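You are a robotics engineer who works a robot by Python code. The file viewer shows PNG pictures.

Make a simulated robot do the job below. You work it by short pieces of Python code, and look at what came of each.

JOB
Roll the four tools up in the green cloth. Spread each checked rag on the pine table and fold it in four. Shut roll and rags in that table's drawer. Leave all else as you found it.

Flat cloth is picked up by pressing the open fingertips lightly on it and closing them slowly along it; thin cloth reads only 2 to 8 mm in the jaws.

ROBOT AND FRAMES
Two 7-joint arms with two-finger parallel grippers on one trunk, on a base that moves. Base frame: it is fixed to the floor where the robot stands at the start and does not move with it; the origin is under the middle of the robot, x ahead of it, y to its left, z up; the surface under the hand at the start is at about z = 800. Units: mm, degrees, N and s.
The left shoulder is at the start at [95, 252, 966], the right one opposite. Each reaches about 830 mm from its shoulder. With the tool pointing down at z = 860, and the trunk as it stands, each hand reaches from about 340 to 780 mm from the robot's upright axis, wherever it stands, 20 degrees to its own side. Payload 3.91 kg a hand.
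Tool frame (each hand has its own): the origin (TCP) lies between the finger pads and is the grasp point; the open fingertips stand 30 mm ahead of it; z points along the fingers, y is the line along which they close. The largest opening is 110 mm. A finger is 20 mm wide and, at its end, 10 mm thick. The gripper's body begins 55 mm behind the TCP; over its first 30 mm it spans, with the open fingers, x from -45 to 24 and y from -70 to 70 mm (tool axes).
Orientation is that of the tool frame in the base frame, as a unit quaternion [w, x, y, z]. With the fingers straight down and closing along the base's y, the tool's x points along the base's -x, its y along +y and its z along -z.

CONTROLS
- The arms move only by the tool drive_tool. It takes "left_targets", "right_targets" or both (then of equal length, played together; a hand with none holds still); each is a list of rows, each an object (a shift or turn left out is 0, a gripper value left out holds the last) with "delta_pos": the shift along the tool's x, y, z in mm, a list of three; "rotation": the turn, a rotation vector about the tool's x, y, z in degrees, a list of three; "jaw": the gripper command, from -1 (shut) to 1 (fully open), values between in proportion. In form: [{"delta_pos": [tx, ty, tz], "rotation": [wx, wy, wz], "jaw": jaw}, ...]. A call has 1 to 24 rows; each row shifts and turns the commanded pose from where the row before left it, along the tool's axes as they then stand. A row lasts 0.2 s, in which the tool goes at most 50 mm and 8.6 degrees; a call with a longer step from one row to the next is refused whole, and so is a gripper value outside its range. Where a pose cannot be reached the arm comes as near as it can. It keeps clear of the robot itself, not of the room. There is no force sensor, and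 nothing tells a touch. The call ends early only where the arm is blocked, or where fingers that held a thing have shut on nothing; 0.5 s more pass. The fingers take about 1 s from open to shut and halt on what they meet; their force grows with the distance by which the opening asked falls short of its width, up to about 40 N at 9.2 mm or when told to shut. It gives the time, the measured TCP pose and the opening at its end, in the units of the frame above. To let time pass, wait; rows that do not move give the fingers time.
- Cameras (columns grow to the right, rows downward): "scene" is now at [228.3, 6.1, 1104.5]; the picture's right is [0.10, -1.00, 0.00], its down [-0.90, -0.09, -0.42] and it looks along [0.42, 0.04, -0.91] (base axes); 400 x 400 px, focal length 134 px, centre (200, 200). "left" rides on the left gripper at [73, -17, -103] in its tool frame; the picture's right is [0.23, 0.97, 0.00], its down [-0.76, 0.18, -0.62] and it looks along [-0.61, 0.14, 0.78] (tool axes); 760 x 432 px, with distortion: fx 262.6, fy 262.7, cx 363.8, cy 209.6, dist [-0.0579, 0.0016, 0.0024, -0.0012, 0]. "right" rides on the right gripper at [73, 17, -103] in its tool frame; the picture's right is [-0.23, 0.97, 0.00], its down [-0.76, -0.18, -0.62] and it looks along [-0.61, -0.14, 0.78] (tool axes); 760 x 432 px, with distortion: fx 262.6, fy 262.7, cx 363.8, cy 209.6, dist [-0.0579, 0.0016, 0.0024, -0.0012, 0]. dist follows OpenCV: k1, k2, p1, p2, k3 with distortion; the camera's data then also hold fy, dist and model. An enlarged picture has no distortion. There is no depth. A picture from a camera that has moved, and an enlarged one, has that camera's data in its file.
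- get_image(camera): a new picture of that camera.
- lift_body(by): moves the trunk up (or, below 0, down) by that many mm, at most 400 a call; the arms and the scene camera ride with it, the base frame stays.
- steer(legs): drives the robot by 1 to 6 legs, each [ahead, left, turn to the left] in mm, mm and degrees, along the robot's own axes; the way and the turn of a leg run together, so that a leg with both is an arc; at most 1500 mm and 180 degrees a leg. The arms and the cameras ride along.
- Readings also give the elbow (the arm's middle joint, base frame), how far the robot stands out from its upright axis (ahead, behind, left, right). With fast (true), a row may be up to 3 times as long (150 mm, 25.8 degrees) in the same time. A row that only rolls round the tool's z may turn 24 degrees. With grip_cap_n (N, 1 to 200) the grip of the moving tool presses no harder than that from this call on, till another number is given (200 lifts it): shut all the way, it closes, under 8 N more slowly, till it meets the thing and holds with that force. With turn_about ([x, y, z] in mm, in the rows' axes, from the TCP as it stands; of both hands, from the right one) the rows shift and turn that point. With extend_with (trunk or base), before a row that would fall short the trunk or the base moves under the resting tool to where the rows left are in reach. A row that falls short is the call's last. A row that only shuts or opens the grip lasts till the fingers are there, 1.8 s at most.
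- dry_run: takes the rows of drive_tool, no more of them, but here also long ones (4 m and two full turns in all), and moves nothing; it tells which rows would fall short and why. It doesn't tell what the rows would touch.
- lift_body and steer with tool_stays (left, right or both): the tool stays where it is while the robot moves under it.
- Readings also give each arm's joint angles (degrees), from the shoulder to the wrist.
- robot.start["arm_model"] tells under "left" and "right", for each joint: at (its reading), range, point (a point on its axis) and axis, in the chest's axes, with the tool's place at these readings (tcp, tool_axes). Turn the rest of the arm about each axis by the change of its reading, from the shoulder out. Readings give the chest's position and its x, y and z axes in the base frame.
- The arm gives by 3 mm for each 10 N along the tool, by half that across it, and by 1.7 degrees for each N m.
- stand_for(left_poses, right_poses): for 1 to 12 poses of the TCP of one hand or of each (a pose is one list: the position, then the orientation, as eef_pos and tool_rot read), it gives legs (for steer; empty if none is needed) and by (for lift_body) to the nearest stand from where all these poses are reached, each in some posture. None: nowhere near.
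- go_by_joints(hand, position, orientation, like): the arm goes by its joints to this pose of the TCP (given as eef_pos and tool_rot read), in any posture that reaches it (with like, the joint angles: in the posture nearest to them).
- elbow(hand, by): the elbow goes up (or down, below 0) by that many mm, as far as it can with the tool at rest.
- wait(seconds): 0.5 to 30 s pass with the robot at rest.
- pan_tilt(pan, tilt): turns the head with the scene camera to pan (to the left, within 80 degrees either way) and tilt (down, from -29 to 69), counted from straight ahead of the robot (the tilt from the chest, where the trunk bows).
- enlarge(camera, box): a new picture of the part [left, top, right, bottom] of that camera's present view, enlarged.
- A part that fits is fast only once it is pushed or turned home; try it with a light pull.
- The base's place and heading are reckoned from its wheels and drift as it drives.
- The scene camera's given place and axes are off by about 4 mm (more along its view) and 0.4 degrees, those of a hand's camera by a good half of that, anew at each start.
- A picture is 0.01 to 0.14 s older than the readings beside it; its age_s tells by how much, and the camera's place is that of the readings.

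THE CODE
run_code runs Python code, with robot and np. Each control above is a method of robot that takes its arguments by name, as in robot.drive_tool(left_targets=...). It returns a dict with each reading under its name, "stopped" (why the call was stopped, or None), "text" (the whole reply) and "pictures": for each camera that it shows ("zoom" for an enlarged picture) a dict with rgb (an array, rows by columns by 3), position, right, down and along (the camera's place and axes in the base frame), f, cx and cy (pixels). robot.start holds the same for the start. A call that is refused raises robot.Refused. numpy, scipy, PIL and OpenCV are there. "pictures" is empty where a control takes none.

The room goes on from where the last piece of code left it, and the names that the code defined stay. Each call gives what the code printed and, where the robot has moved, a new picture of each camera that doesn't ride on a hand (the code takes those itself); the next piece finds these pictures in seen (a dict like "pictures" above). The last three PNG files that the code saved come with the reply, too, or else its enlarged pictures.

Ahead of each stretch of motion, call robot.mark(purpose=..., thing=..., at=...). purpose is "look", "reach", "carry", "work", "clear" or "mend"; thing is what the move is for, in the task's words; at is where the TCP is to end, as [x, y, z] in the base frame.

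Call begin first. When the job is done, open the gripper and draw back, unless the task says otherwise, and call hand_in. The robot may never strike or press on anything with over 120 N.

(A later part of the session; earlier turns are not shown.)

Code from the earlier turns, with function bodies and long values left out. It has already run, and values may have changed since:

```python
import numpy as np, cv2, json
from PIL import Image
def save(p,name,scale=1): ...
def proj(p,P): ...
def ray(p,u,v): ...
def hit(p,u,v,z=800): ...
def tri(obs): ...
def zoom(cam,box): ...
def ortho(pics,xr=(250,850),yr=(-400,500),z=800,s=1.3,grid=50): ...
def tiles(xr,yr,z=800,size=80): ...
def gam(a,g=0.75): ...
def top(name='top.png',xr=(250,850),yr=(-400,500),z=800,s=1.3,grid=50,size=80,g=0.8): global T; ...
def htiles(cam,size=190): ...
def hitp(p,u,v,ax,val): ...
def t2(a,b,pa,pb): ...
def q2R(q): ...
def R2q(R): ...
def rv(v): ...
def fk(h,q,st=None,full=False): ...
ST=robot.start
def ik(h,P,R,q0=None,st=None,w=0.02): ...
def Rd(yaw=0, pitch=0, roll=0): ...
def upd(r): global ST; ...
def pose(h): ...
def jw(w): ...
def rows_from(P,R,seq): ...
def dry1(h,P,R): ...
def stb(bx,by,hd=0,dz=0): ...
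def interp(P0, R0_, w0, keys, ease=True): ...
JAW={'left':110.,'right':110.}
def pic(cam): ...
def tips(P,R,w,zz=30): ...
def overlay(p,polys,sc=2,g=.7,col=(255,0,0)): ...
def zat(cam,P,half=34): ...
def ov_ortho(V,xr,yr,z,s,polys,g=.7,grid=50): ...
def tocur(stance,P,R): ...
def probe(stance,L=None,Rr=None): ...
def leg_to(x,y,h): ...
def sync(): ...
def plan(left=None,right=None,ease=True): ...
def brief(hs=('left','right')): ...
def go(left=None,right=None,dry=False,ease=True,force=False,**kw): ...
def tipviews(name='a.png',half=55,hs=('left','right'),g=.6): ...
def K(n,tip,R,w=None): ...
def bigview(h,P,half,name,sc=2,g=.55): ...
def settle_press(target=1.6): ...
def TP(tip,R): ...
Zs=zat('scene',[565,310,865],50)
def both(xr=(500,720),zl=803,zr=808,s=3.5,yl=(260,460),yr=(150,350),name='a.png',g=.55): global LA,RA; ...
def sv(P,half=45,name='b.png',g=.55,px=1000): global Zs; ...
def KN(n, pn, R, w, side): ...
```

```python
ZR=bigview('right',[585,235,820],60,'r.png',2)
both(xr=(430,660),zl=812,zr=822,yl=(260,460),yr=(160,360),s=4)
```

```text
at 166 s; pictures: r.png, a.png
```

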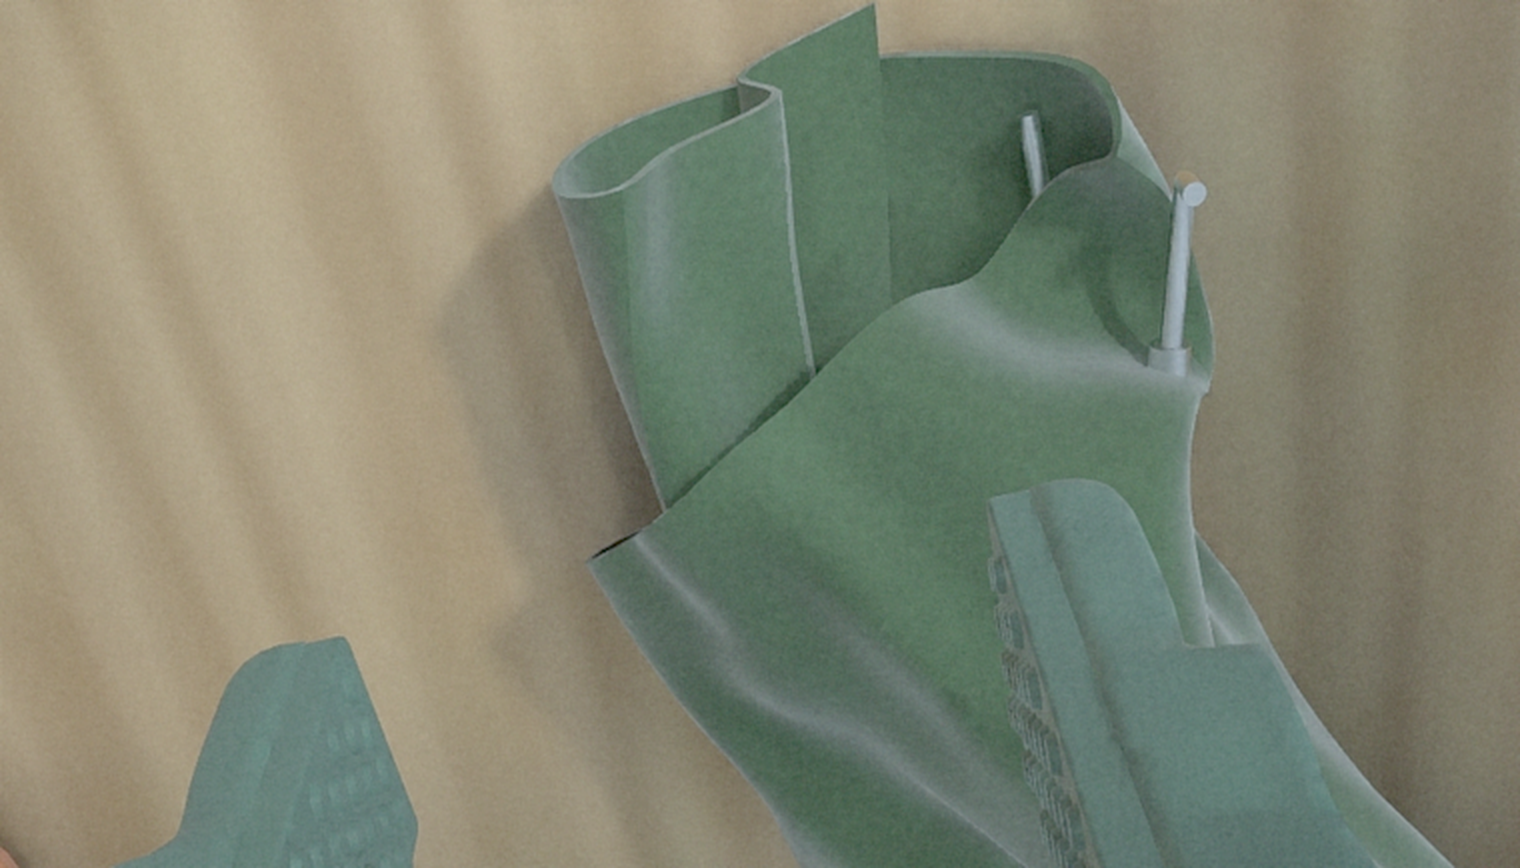

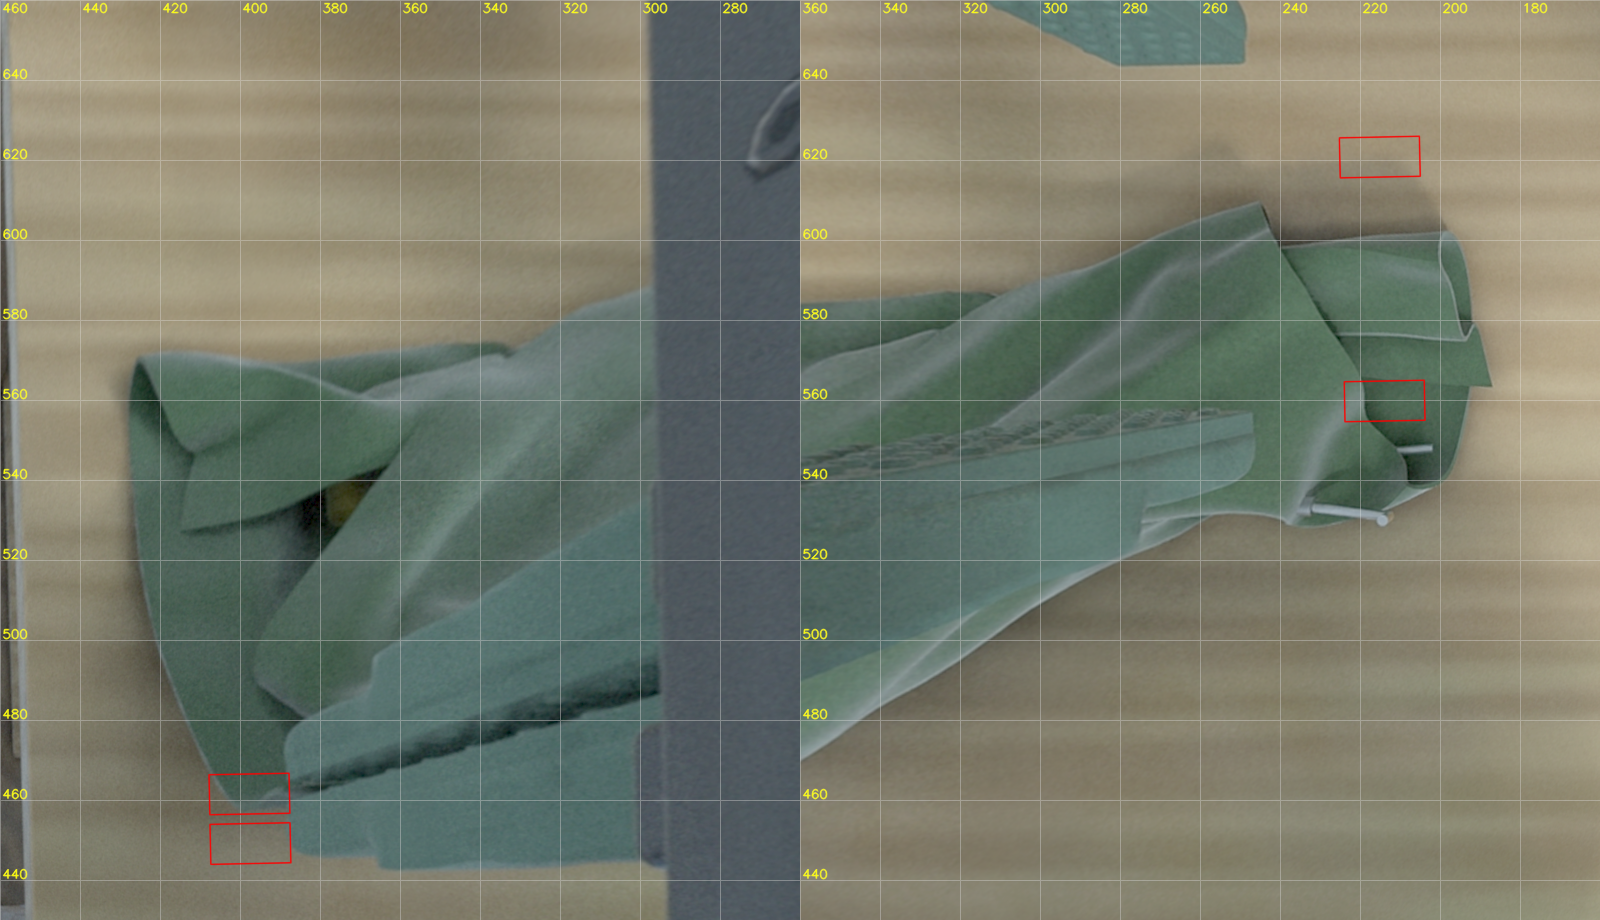

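```python
def tsr(ps,pr,Z=None,ks=2.5,kr=2): return tri([(Zs,ps[0]/ks,ps[1]/ks),(Z or ZR,pr[0]/kr,pr[1]/kr)])
print('outer fold',tsr((752,378),(590,558)))
print('flap loop',tsr((860,397),(570,190)))
print('flap corner',tsr((872,515),(873,5)))
print('hook',tsr((792,545),(1192,190)))
print('red tip',tsr((822,540),(1030,115)))
```

```text
outer fold (array([608.3, 241.8, 823.7]), [1.7721893831389255, 1.7721893831389852])
flap loop (array([600.2, 199.5, 824.9]), [1.163424333916931, 1.1634243339170618])
flap corner (array([562.7, 191.3, 806.7]), [0.8628297620628766, 0.8628297620628816])
hook (array([531.1, 213.2, 826.4]), [0.8076148333229017, 0.8076148333229252])
red tip (array([546.5, 206. , 810.9]), [1.0190475228986335, 1.019047522898494])
at 166 s; pictures: none, as the robot has not moved
```

```python
RR=rv([0,0,-18])@Rd(91,-25); sd=rv([0,0,-18])@np.array([1,0,0.])
go(right=[KN(4,[599,252,862],RR,26,sd),KN(4,[597,254,822],RR,26,sd),KN(5,[597,254,821],RR,0,sd)],grip_cap_n=12)
bigview('right',[595,245,822],55,'r.png',1)
go(right=[K(4,[583,250,865],rv([0,0,-12])@Rd(91,-8))])
tipviews(half=130); sv([540,310,825],55)
```

```text
right err [-0.5 -0.2  0.3] rot err [ 0.  -0.1  0. ]
  right [609.9 249.5 847.9] z-ax [-0.4, 0.13, -0.91] y-ax [-0.87, 0.26, 0.42] open 1.7 q [128, -3, -80, 50, 109, -103, -10] elb [501, -19, 981]
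  t 169.4 base [58.4, 140.5, 6.6] chest [134.0, 145.6, 984.4]
  right err [ 0.1 -0.4  0.4] rot err [ 0.  -0.3 -0.2]
  right [587.2 248.7 895.1] z-ax [-0.13, 0.03, -0.99] y-ax [-0.97, 0.19, 0.13] open 1.7 q [135, 0, -81, 67, 102, -101, -3] elb [502, -39, 1022]
  t 170.7 base [58.4, 140.5, 6.6] chest [134.1, 145.5, 984.4]
at 171 s; pictures: scene, r.png, a.png, b.png
```

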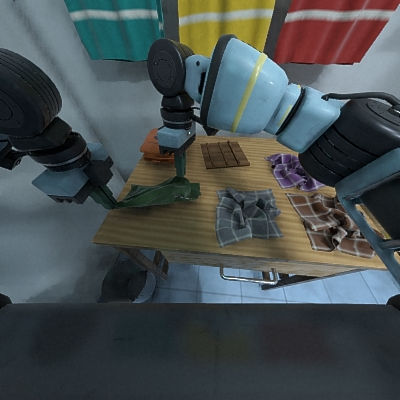

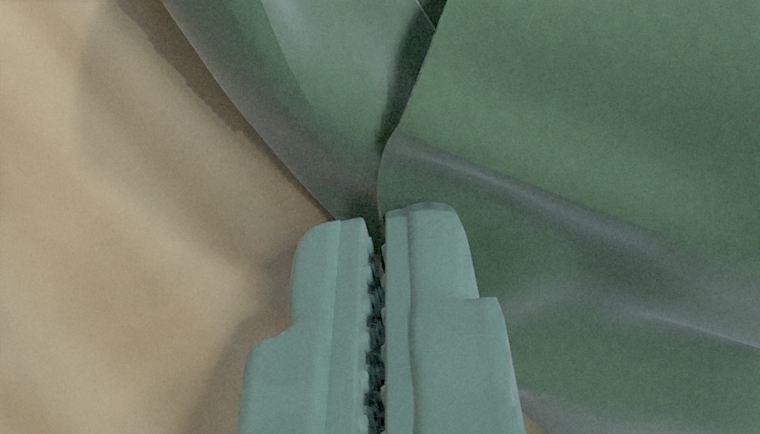

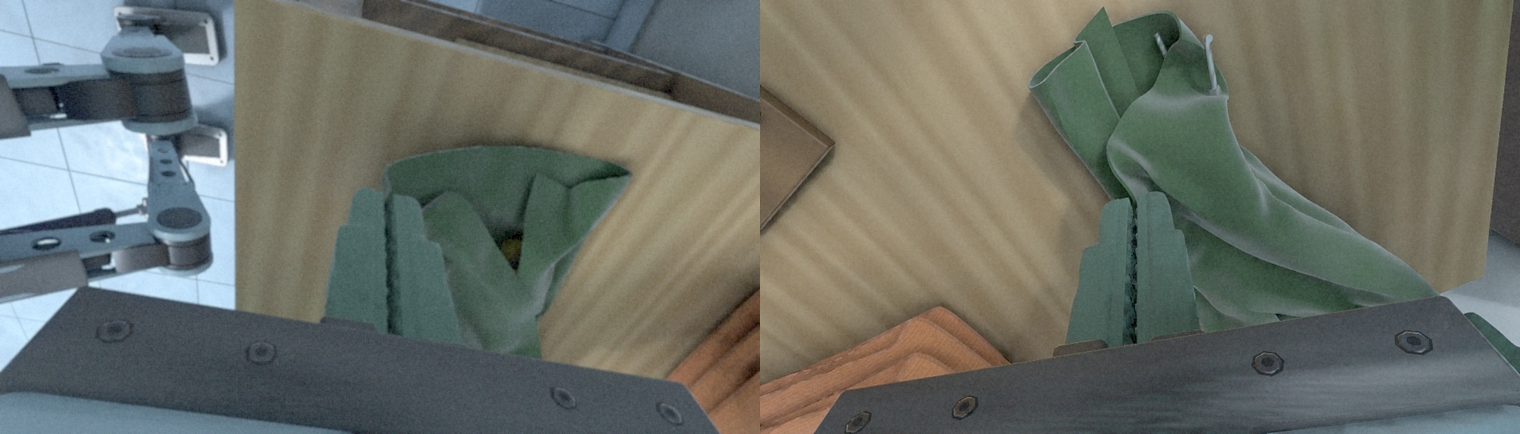

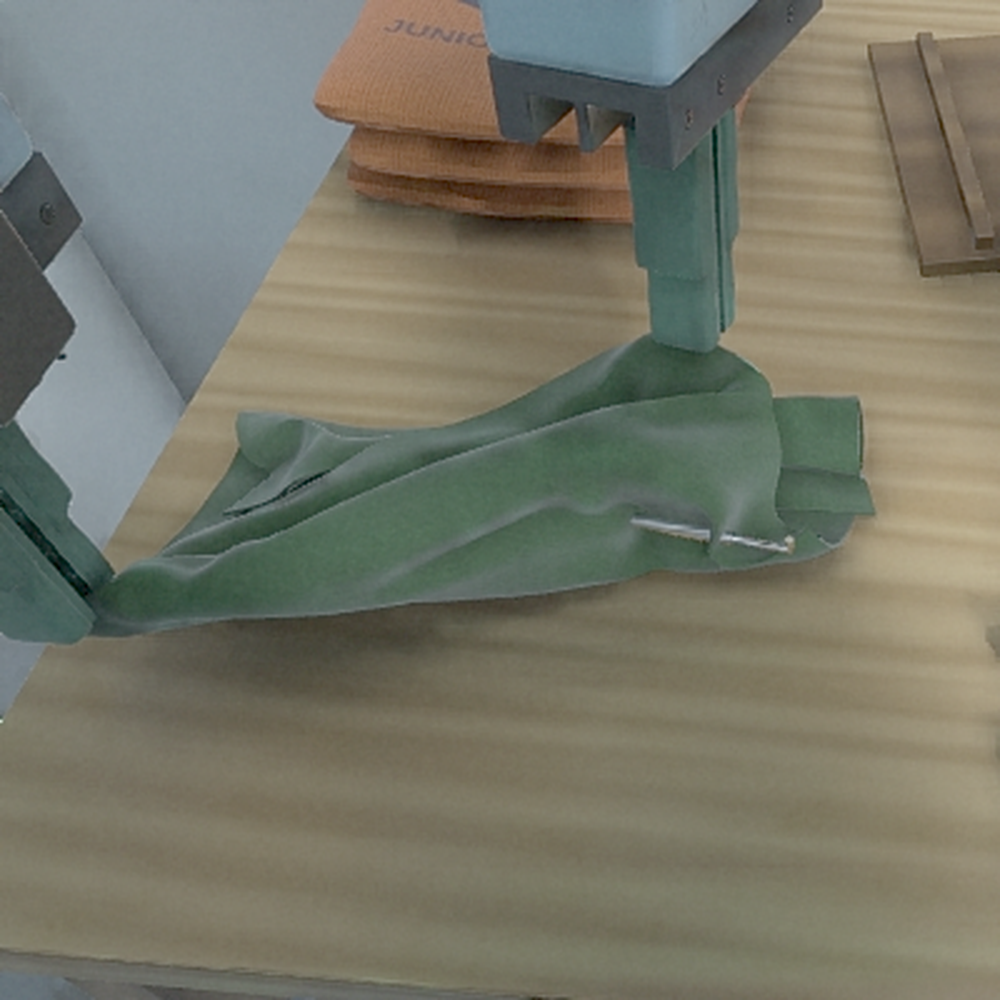

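```python
go(left=[K(4,[460,398,865],Rd(-89,0)),K(3,[455,399,855],Rd(-89,0)),K(4,[448,400,820],Rd(-89,0))],
   right=[K(4,[540,226,912],Rd(85,0)),K(3,[480,212,895],Rd(88,0)),K(4,[425,207,828],Rd(91,0))])
both(xr=(380,640),zl=805,zr=810,yl=(260,460),yr=(160,360),s=3.5)
Image.fromarray(gam(pic('right')['rgb'],.55)).resize((1520,864),Image.LANCZOS).save('r.png')
```

```text
left err [-0.1 -0.2  0.6] rot err [-0.1  0.1 -0. ]
  right err [-0.5 -0.4  0.3] rot err [ 0.1 -0.1 -0. ]
  left [447.9 399.8 850.6] z-ax [-0.0, -0.0, -1.0] y-ax [1.0, 0.02, -0.0] open 2.4 q [137, 54, -86, 128, 102, -95, -21] elb [309, 673, 1006]
  right [424.5 206.6 858.3] z-ax [0.0, 0.0, -1.0] y-ax [-1.0, -0.02, -0.0] open 1.7 q [138, 9, -85, 113, 102, -92, 20] elb [507, -90, 1030]
  t 173.8 base [58.4, 140.5, 6.6] chest [135.5, 145.9, 978.7]
at 174 s; pictures: scene, a.png, r.png
```

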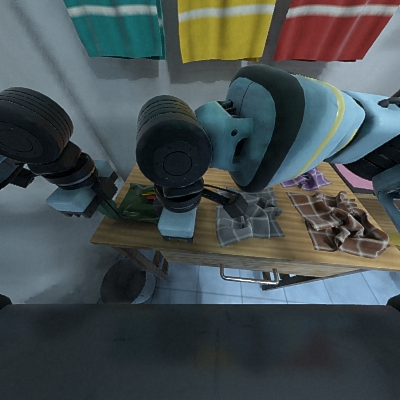

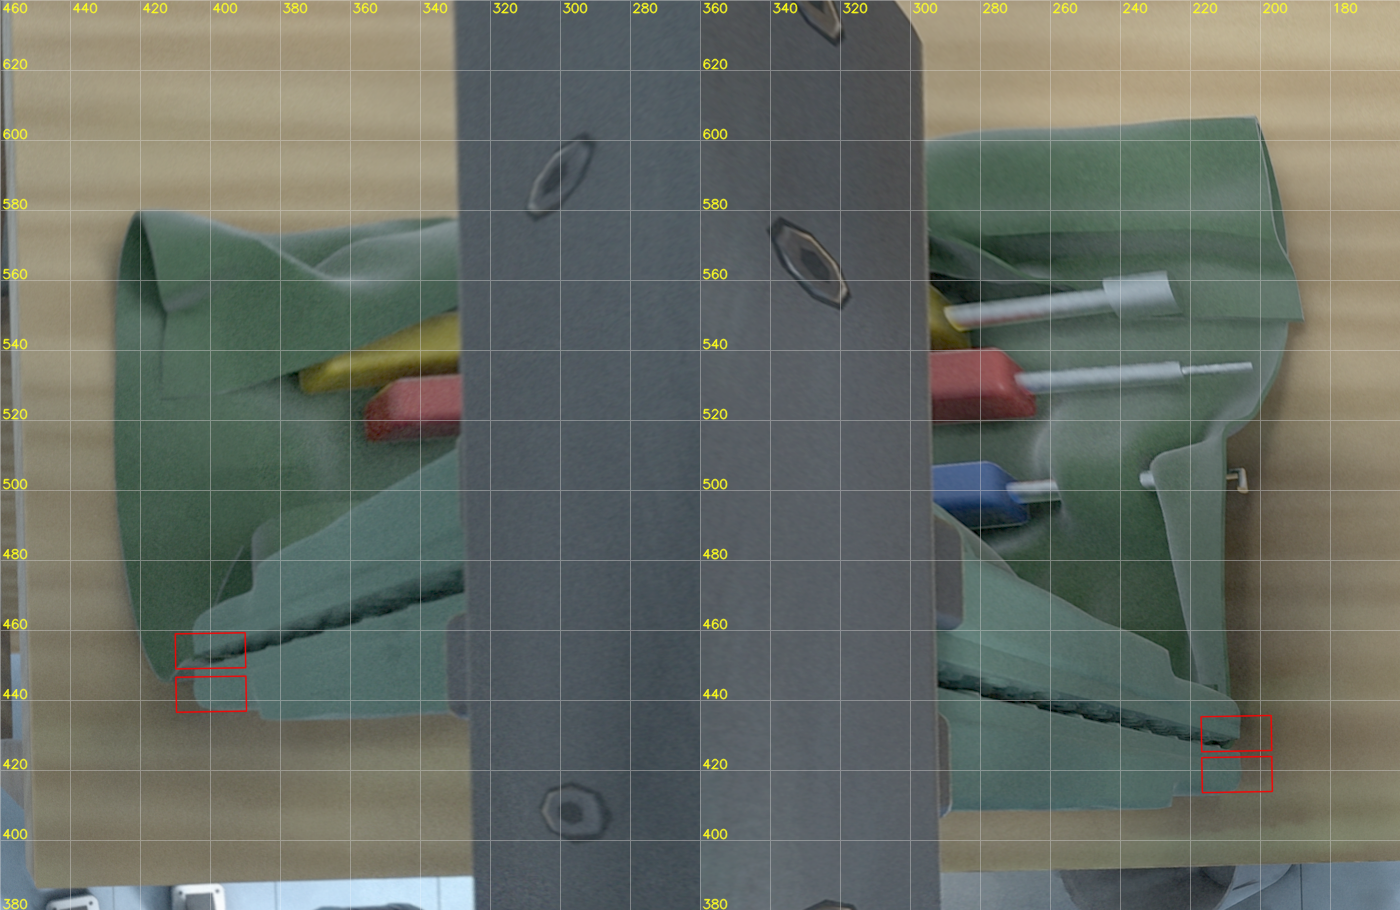

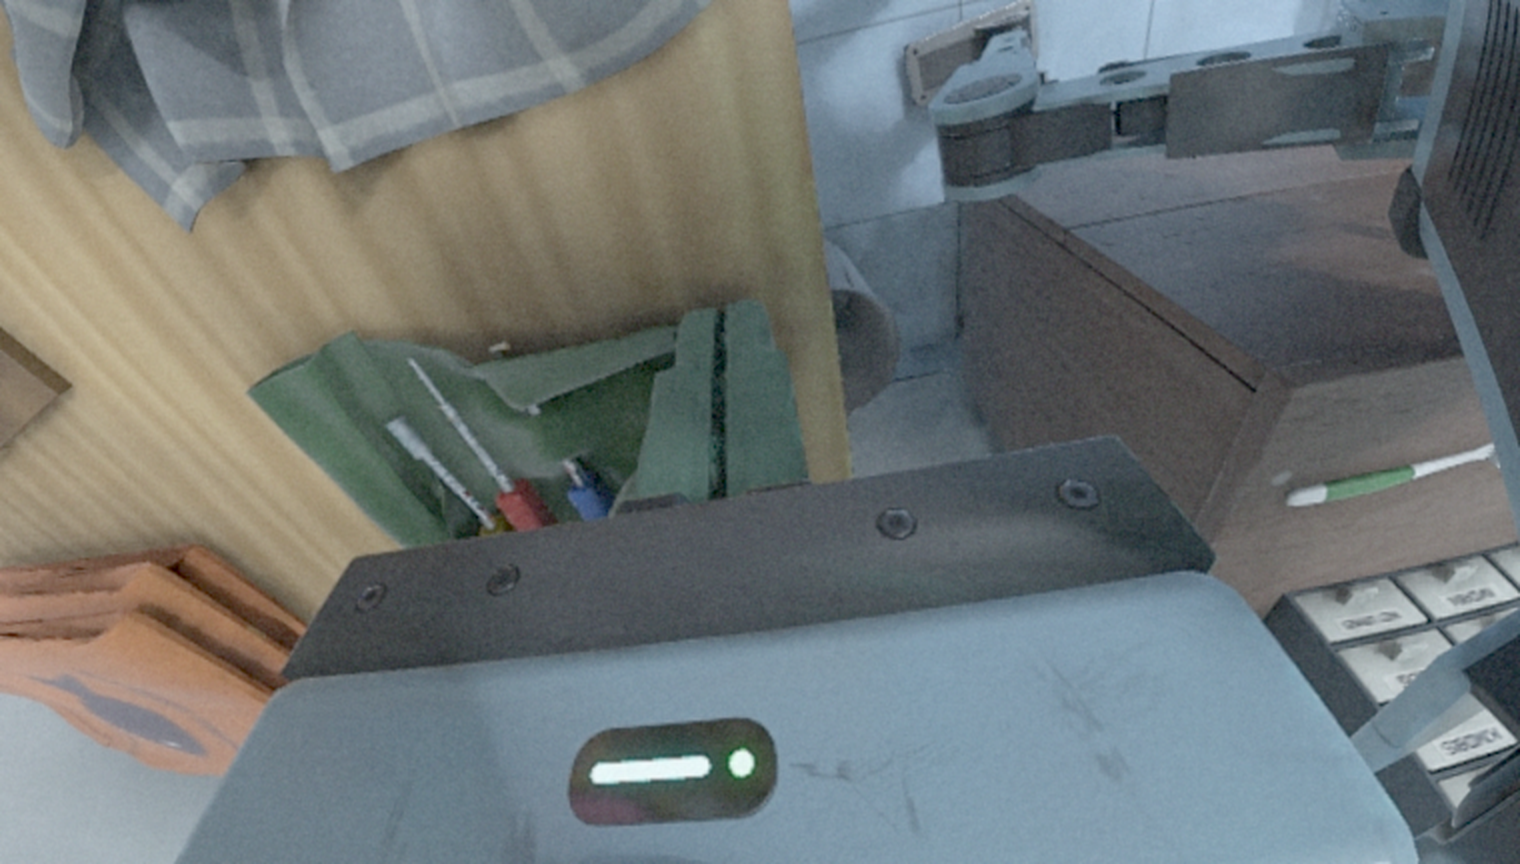

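```python
JAW['right']=2;JAW['left']=2
go(left=[K(2,[446,400,810],Rd(-89,0)),K(2,[444,400,812],Rd(-89,0),20),K(3,[446,398,868],Rd(-89,0),30),K(4,[500,365,880],Rd(-89,0,-10),32)],
   right=[K(2,[422,205,814],Rd(91,0)),K(2,[420,205,816],Rd(91,0),20),K(3,[424,203,868],Rd(91,0),24),K(4,[490,195,880],Rd(91,0,15),30)],grip_cap_n=200)
both(xr=(380,640),zl=808,zr=812,yl=(240,460),yr=(160,380),s=3.5)
sv([510,310,810],60)
```

```text
left err [ 0.1 -0.7  0.8] rot err [-0.1 -0.1  0.1]
  right err [ 0.1 -0.5  1. ] rot err [ 0.  -0.1 -0. ]
  left [500.1 369.5 910.3] z-ax [0.0, -0.17, -0.98] y-ax [1.0, 0.02, -0.0] open 33.3 q [140, 48, -81, 114, 110, -94, -26] elb [333, 652, 1021]
  right [490.1 186.7 910. ] z-ax [0.0, 0.26, -0.97] y-ax [-1.0, -0.02, -0.01] open 28.9 q [136, 22, -76, 111, 101, -88, 7] elb [504, -162, 1018]
  t 177.0 base [58.4, 140.4, 6.6] chest [135.7, 145.9, 978.2]
at 177 s; pictures: scene, a.png, b.png
```

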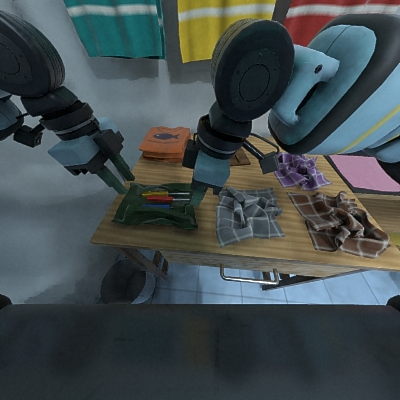

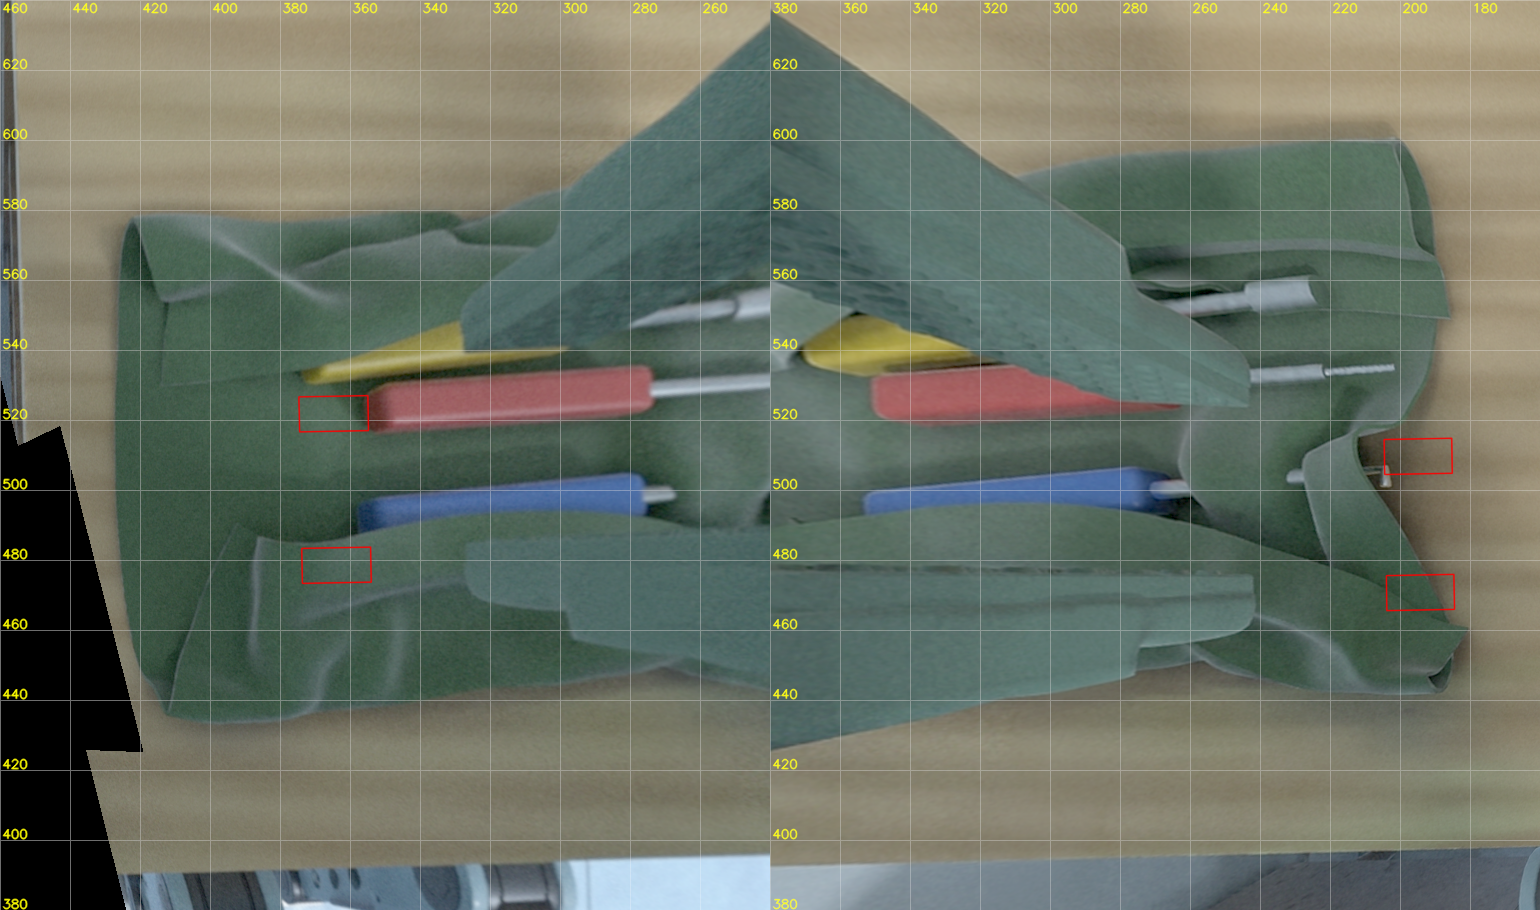

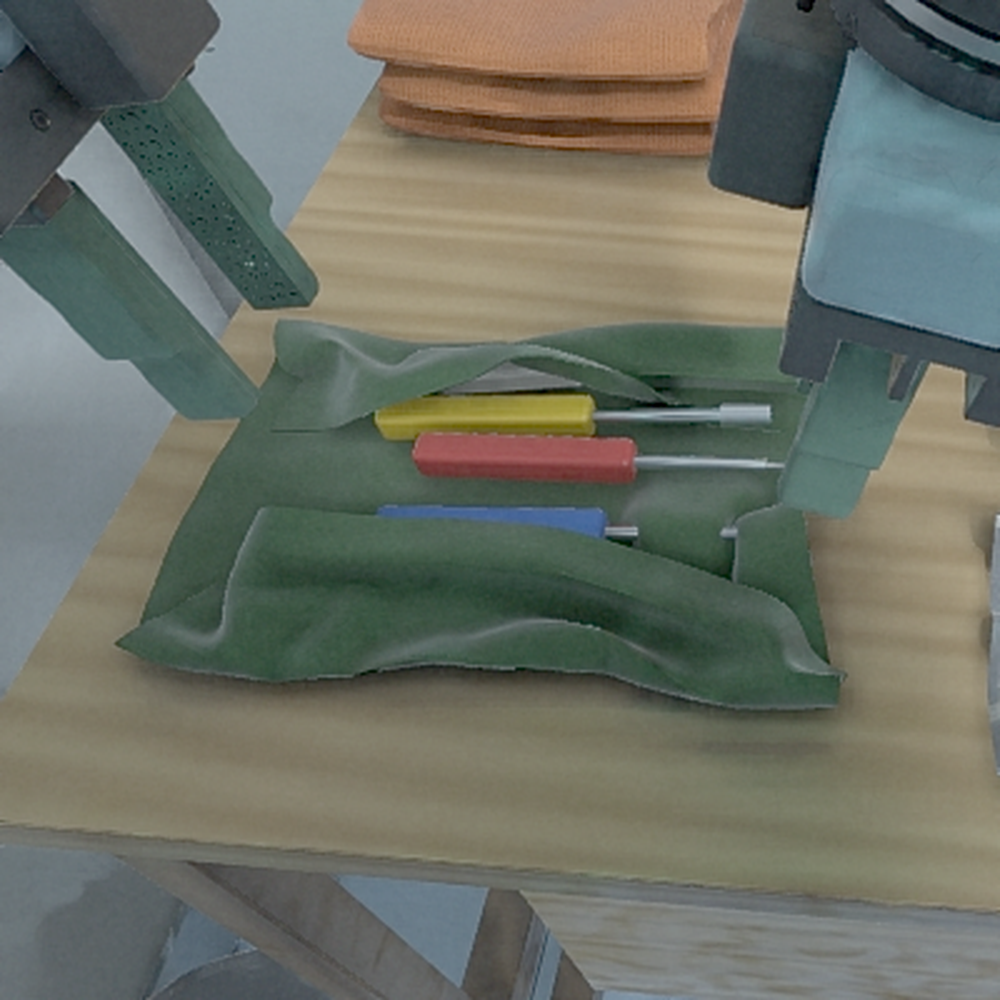

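```python
robot.mark(purpose='mend',thing='sweep the green cloth open',at=[392,378,834])
go(left=[K(3,[503,378,835],Rd(-89,0),0),K(3,[502,378,803],Rd(-89,0)),K(2,[480,378,803],Rd(-89,0)),K(8,[385,378,803],Rd(-89,0)),K(3,[385,378,845],Rd(-89,0)),K(4,[470,345,865],Rd(-89,0,-5),30)],
   right=[K(3,[500,246,845],Rd(91,0),0),K(3,[499,246,818],Rd(91,0)),K(2,[478,246,809],Rd(91,0)),K(8,[395,246,808],Rd(91,0)),K(3,[395,240,850],Rd(91,0)),K(4,[470,215,865],Rd(91,0,15),0)])
both(xr=(370,640),zl=803,zr=808,yl=(240,460),yr=(160,380),s=3.5)
sv([500,310,810],62)
```

```text
left err [-0.3 -0.3  0.4] rot err [0.1 0.  0.1]
  right err [ 0.1 -0.9  0.2] rot err [0.2 0.  0.1]
  left [469.7 347.3 895.3] z-ax [-0.0, -0.09, -1.0] y-ax [1.0, 0.02, -0.0] open 30.3 q [141, 45, -83, 121, 108, -94, -18] elb [345, 640, 1028]
  right [470.1 206.3 894.2] z-ax [-0.0, 0.26, -0.97] y-ax [-1.0, -0.02, -0.0] open 0.0 q [134, 18, -77, 113, 98, -87, 12] elb [508, -142, 1009]
  t 182.1 base [58.4, 140.5, 6.6] chest [135.4, 146.0, 978.4]
at 182 s; pictures: scene, a.png, b.png
```

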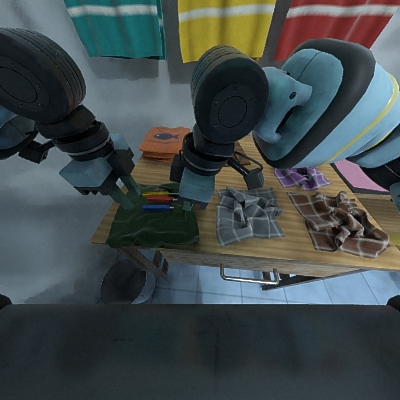

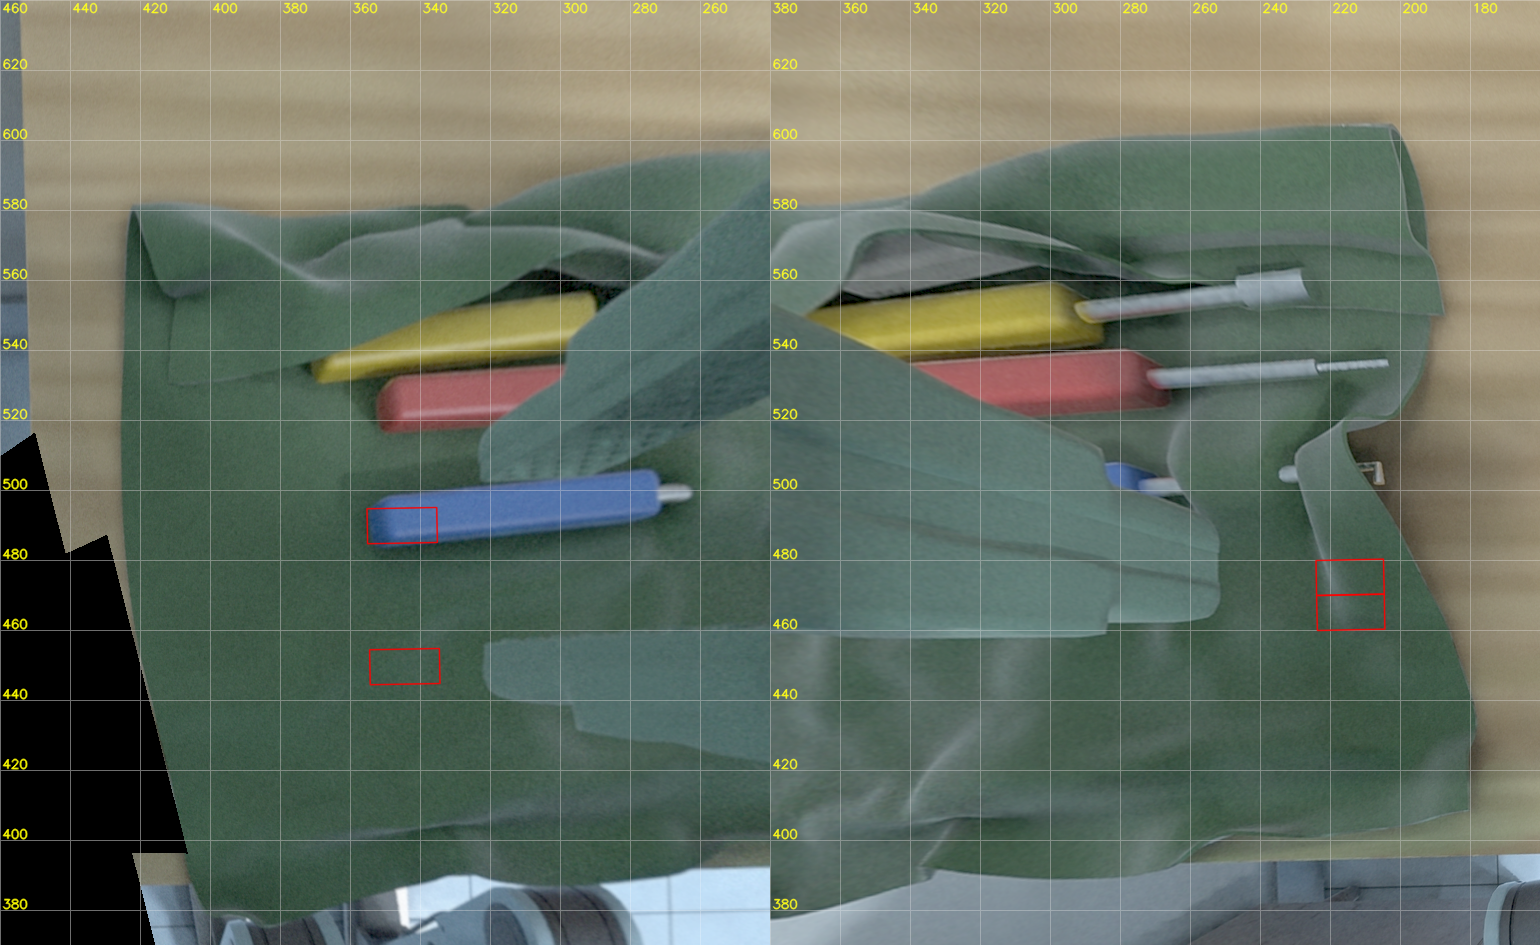

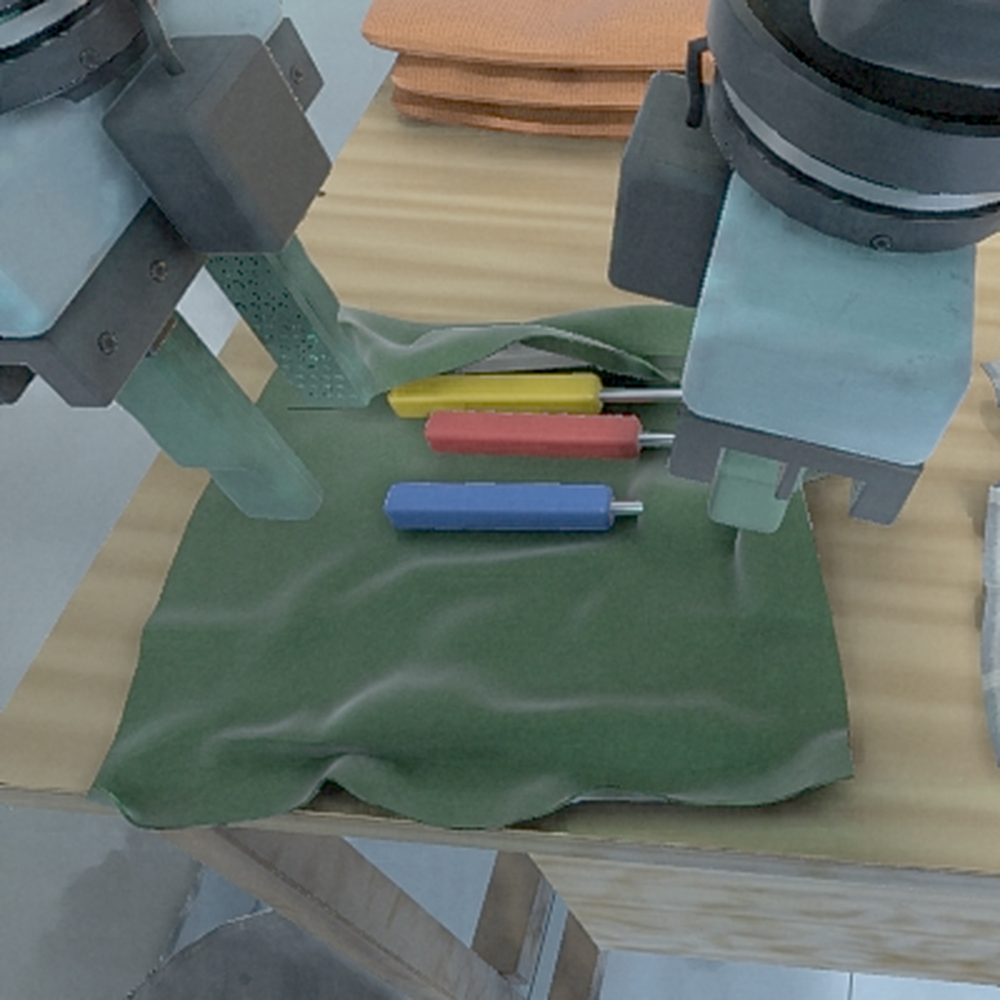

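```python
robot.mark(purpose='mend',thing='draw the hook tool out of the cloth',at=[485,412,832])
go(left=[K(3,[492,334,838],Rd(-84.3,0,-3),23),K(3,[492,334,802],Rd(-84.3,0,-3),23),(1,None,None,0)],
   right=[K(3,[481,241,840],Rd(93,0,20),0),K(3,[481,241,806],Rd(93,0,20),0),(1,None,None,0)],grip_cap_n=25)
ZR=bigview('right',[500,235,810],70,'r0.png',1)
assert 10<ST['left_opening']<15
go(left=[K(10,[484.3,412,803.5],Rd(-84.3,0,-3))])
ZR=bigview('right',[500,255,810],90,'r.png',2)
sv([500,310,810],62)
```

```text
left err [ 0.1 -0.5  0.3] rot err [-0.2  0.   0.1]
  right err [ 0.2 -0.2  0.9] rot err [ 0.1 -0.2  0.1]
  left [492.1 335.1 832.3] z-ax [0.0, -0.06, -1.0] y-ax [0.99, 0.1, -0.01] open 11.9 q [136, 42, -89, 119, 99, -89, -13] elb [364, 626, 1005]
  right [481.2 230.5 835.1] z-ax [0.0, 0.34, -0.94] y-ax [-1.0, -0.05, -0.02] open 0.0 q [127, 18, -81, 112, 89, -78, 8] elb [512, -139, 969]
  t 184.5 base [58.4, 140.5, 6.6] chest [135.6, 145.8, 978.3]
  left err [-1.1 -0.6  0.2] rot err [0.1 0.2 0.1]
  left [483.2 413.  833.7] z-ax [-0.0, -0.05, -1.0] y-ax [0.99, 0.1, -0.01] open 11.9 q [136, 55, -89, 122, 100, -92, -24] elb [308, 675, 998]
  t 186.8 base [58.4, 140.5, 6.6] chest [135.7, 145.9, 977.3]
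at 187 s; pictures: scene, r0.png, r.png, b.png
```

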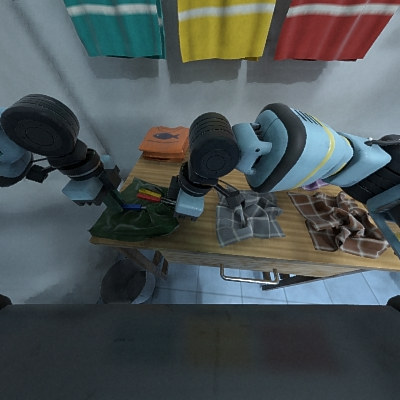

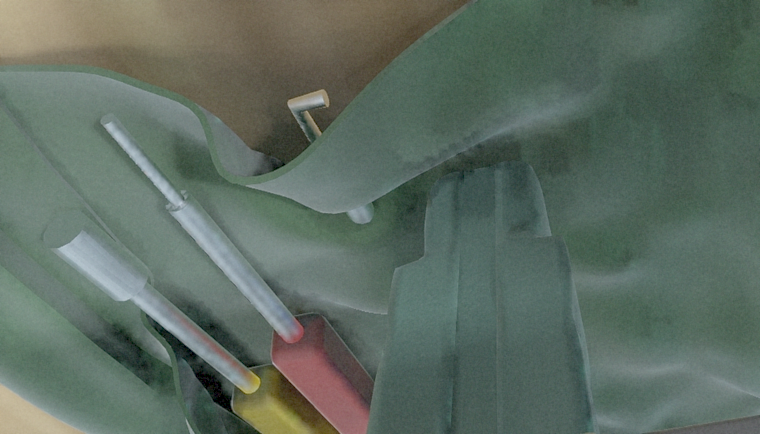

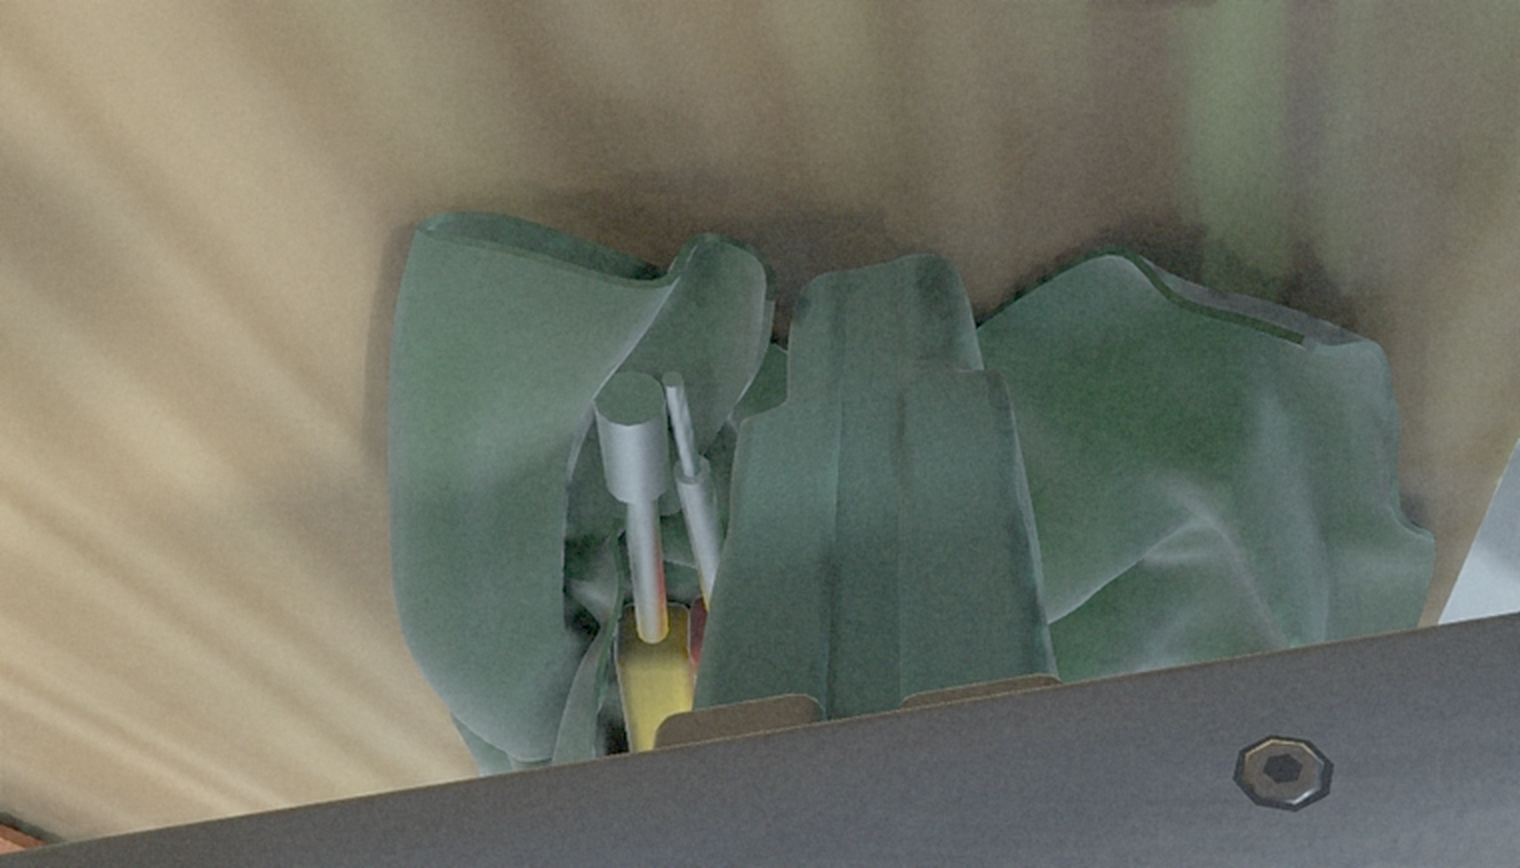

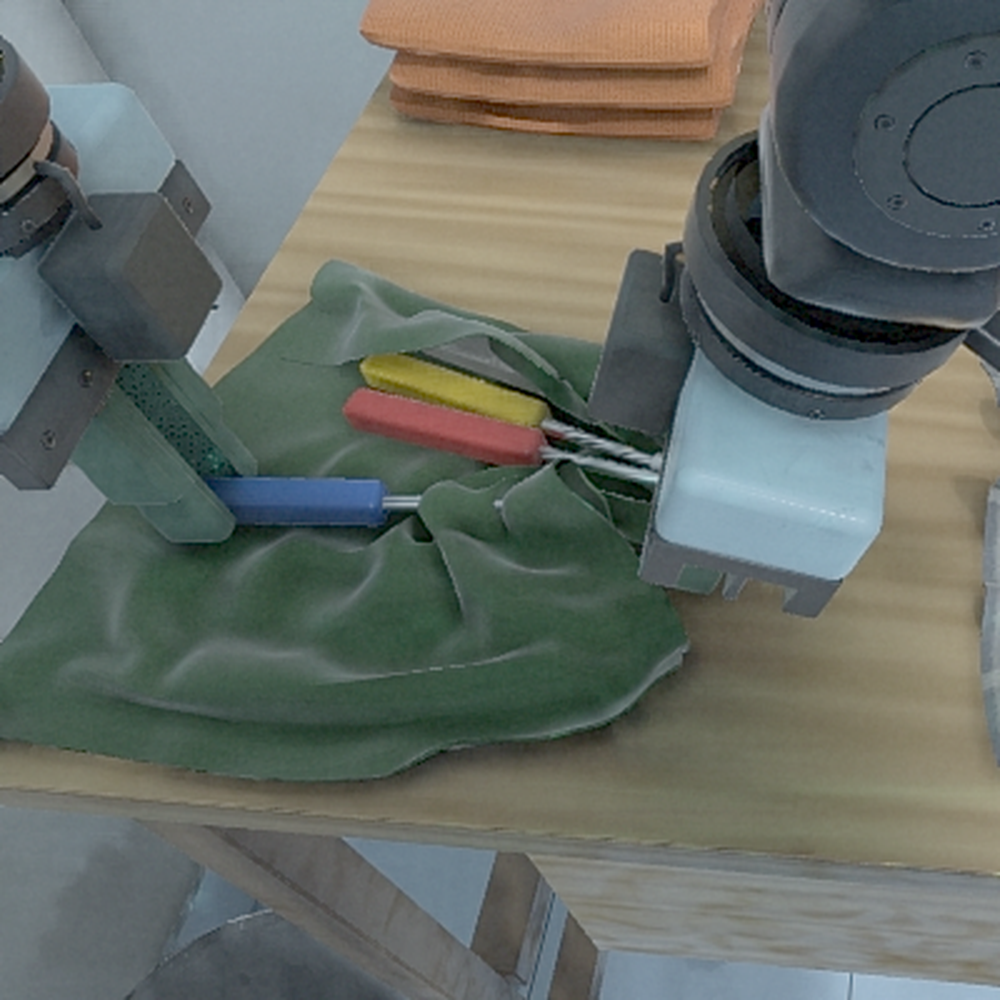

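```python
go(right=[K(3,[482,243,845],Rd(93,0,18),20),K(3,[486,268,852],Rd(93,0,12),32)])
RA=htiles('right')
Image.fromarray(ov_ortho(RA,(400,600),(220,400),815,5,tips(*pose('right'),32),grid=20,g=.55)).save('a.png')
ZR=bigview('right',[498,310,815],60,'r.png',2)
sv([500,320,810],34)
```

```text
right err [-0.5 -1.   0.3] rot err [ 0.  -0.2  0.1]
  right [485.5 260.8 881.6] z-ax [0.0, 0.21, -0.98] y-ax [-1.0, -0.05, -0.01] open 32.0 q [135, 8, -80, 100, 97, -88, 7] elb [510, -81, 1013]
  t 188.7 base [58.4, 140.5, 6.6] chest [135.6, 145.6, 978.5]
at 189 s; pictures: scene, a.png, r.png, b.png
```

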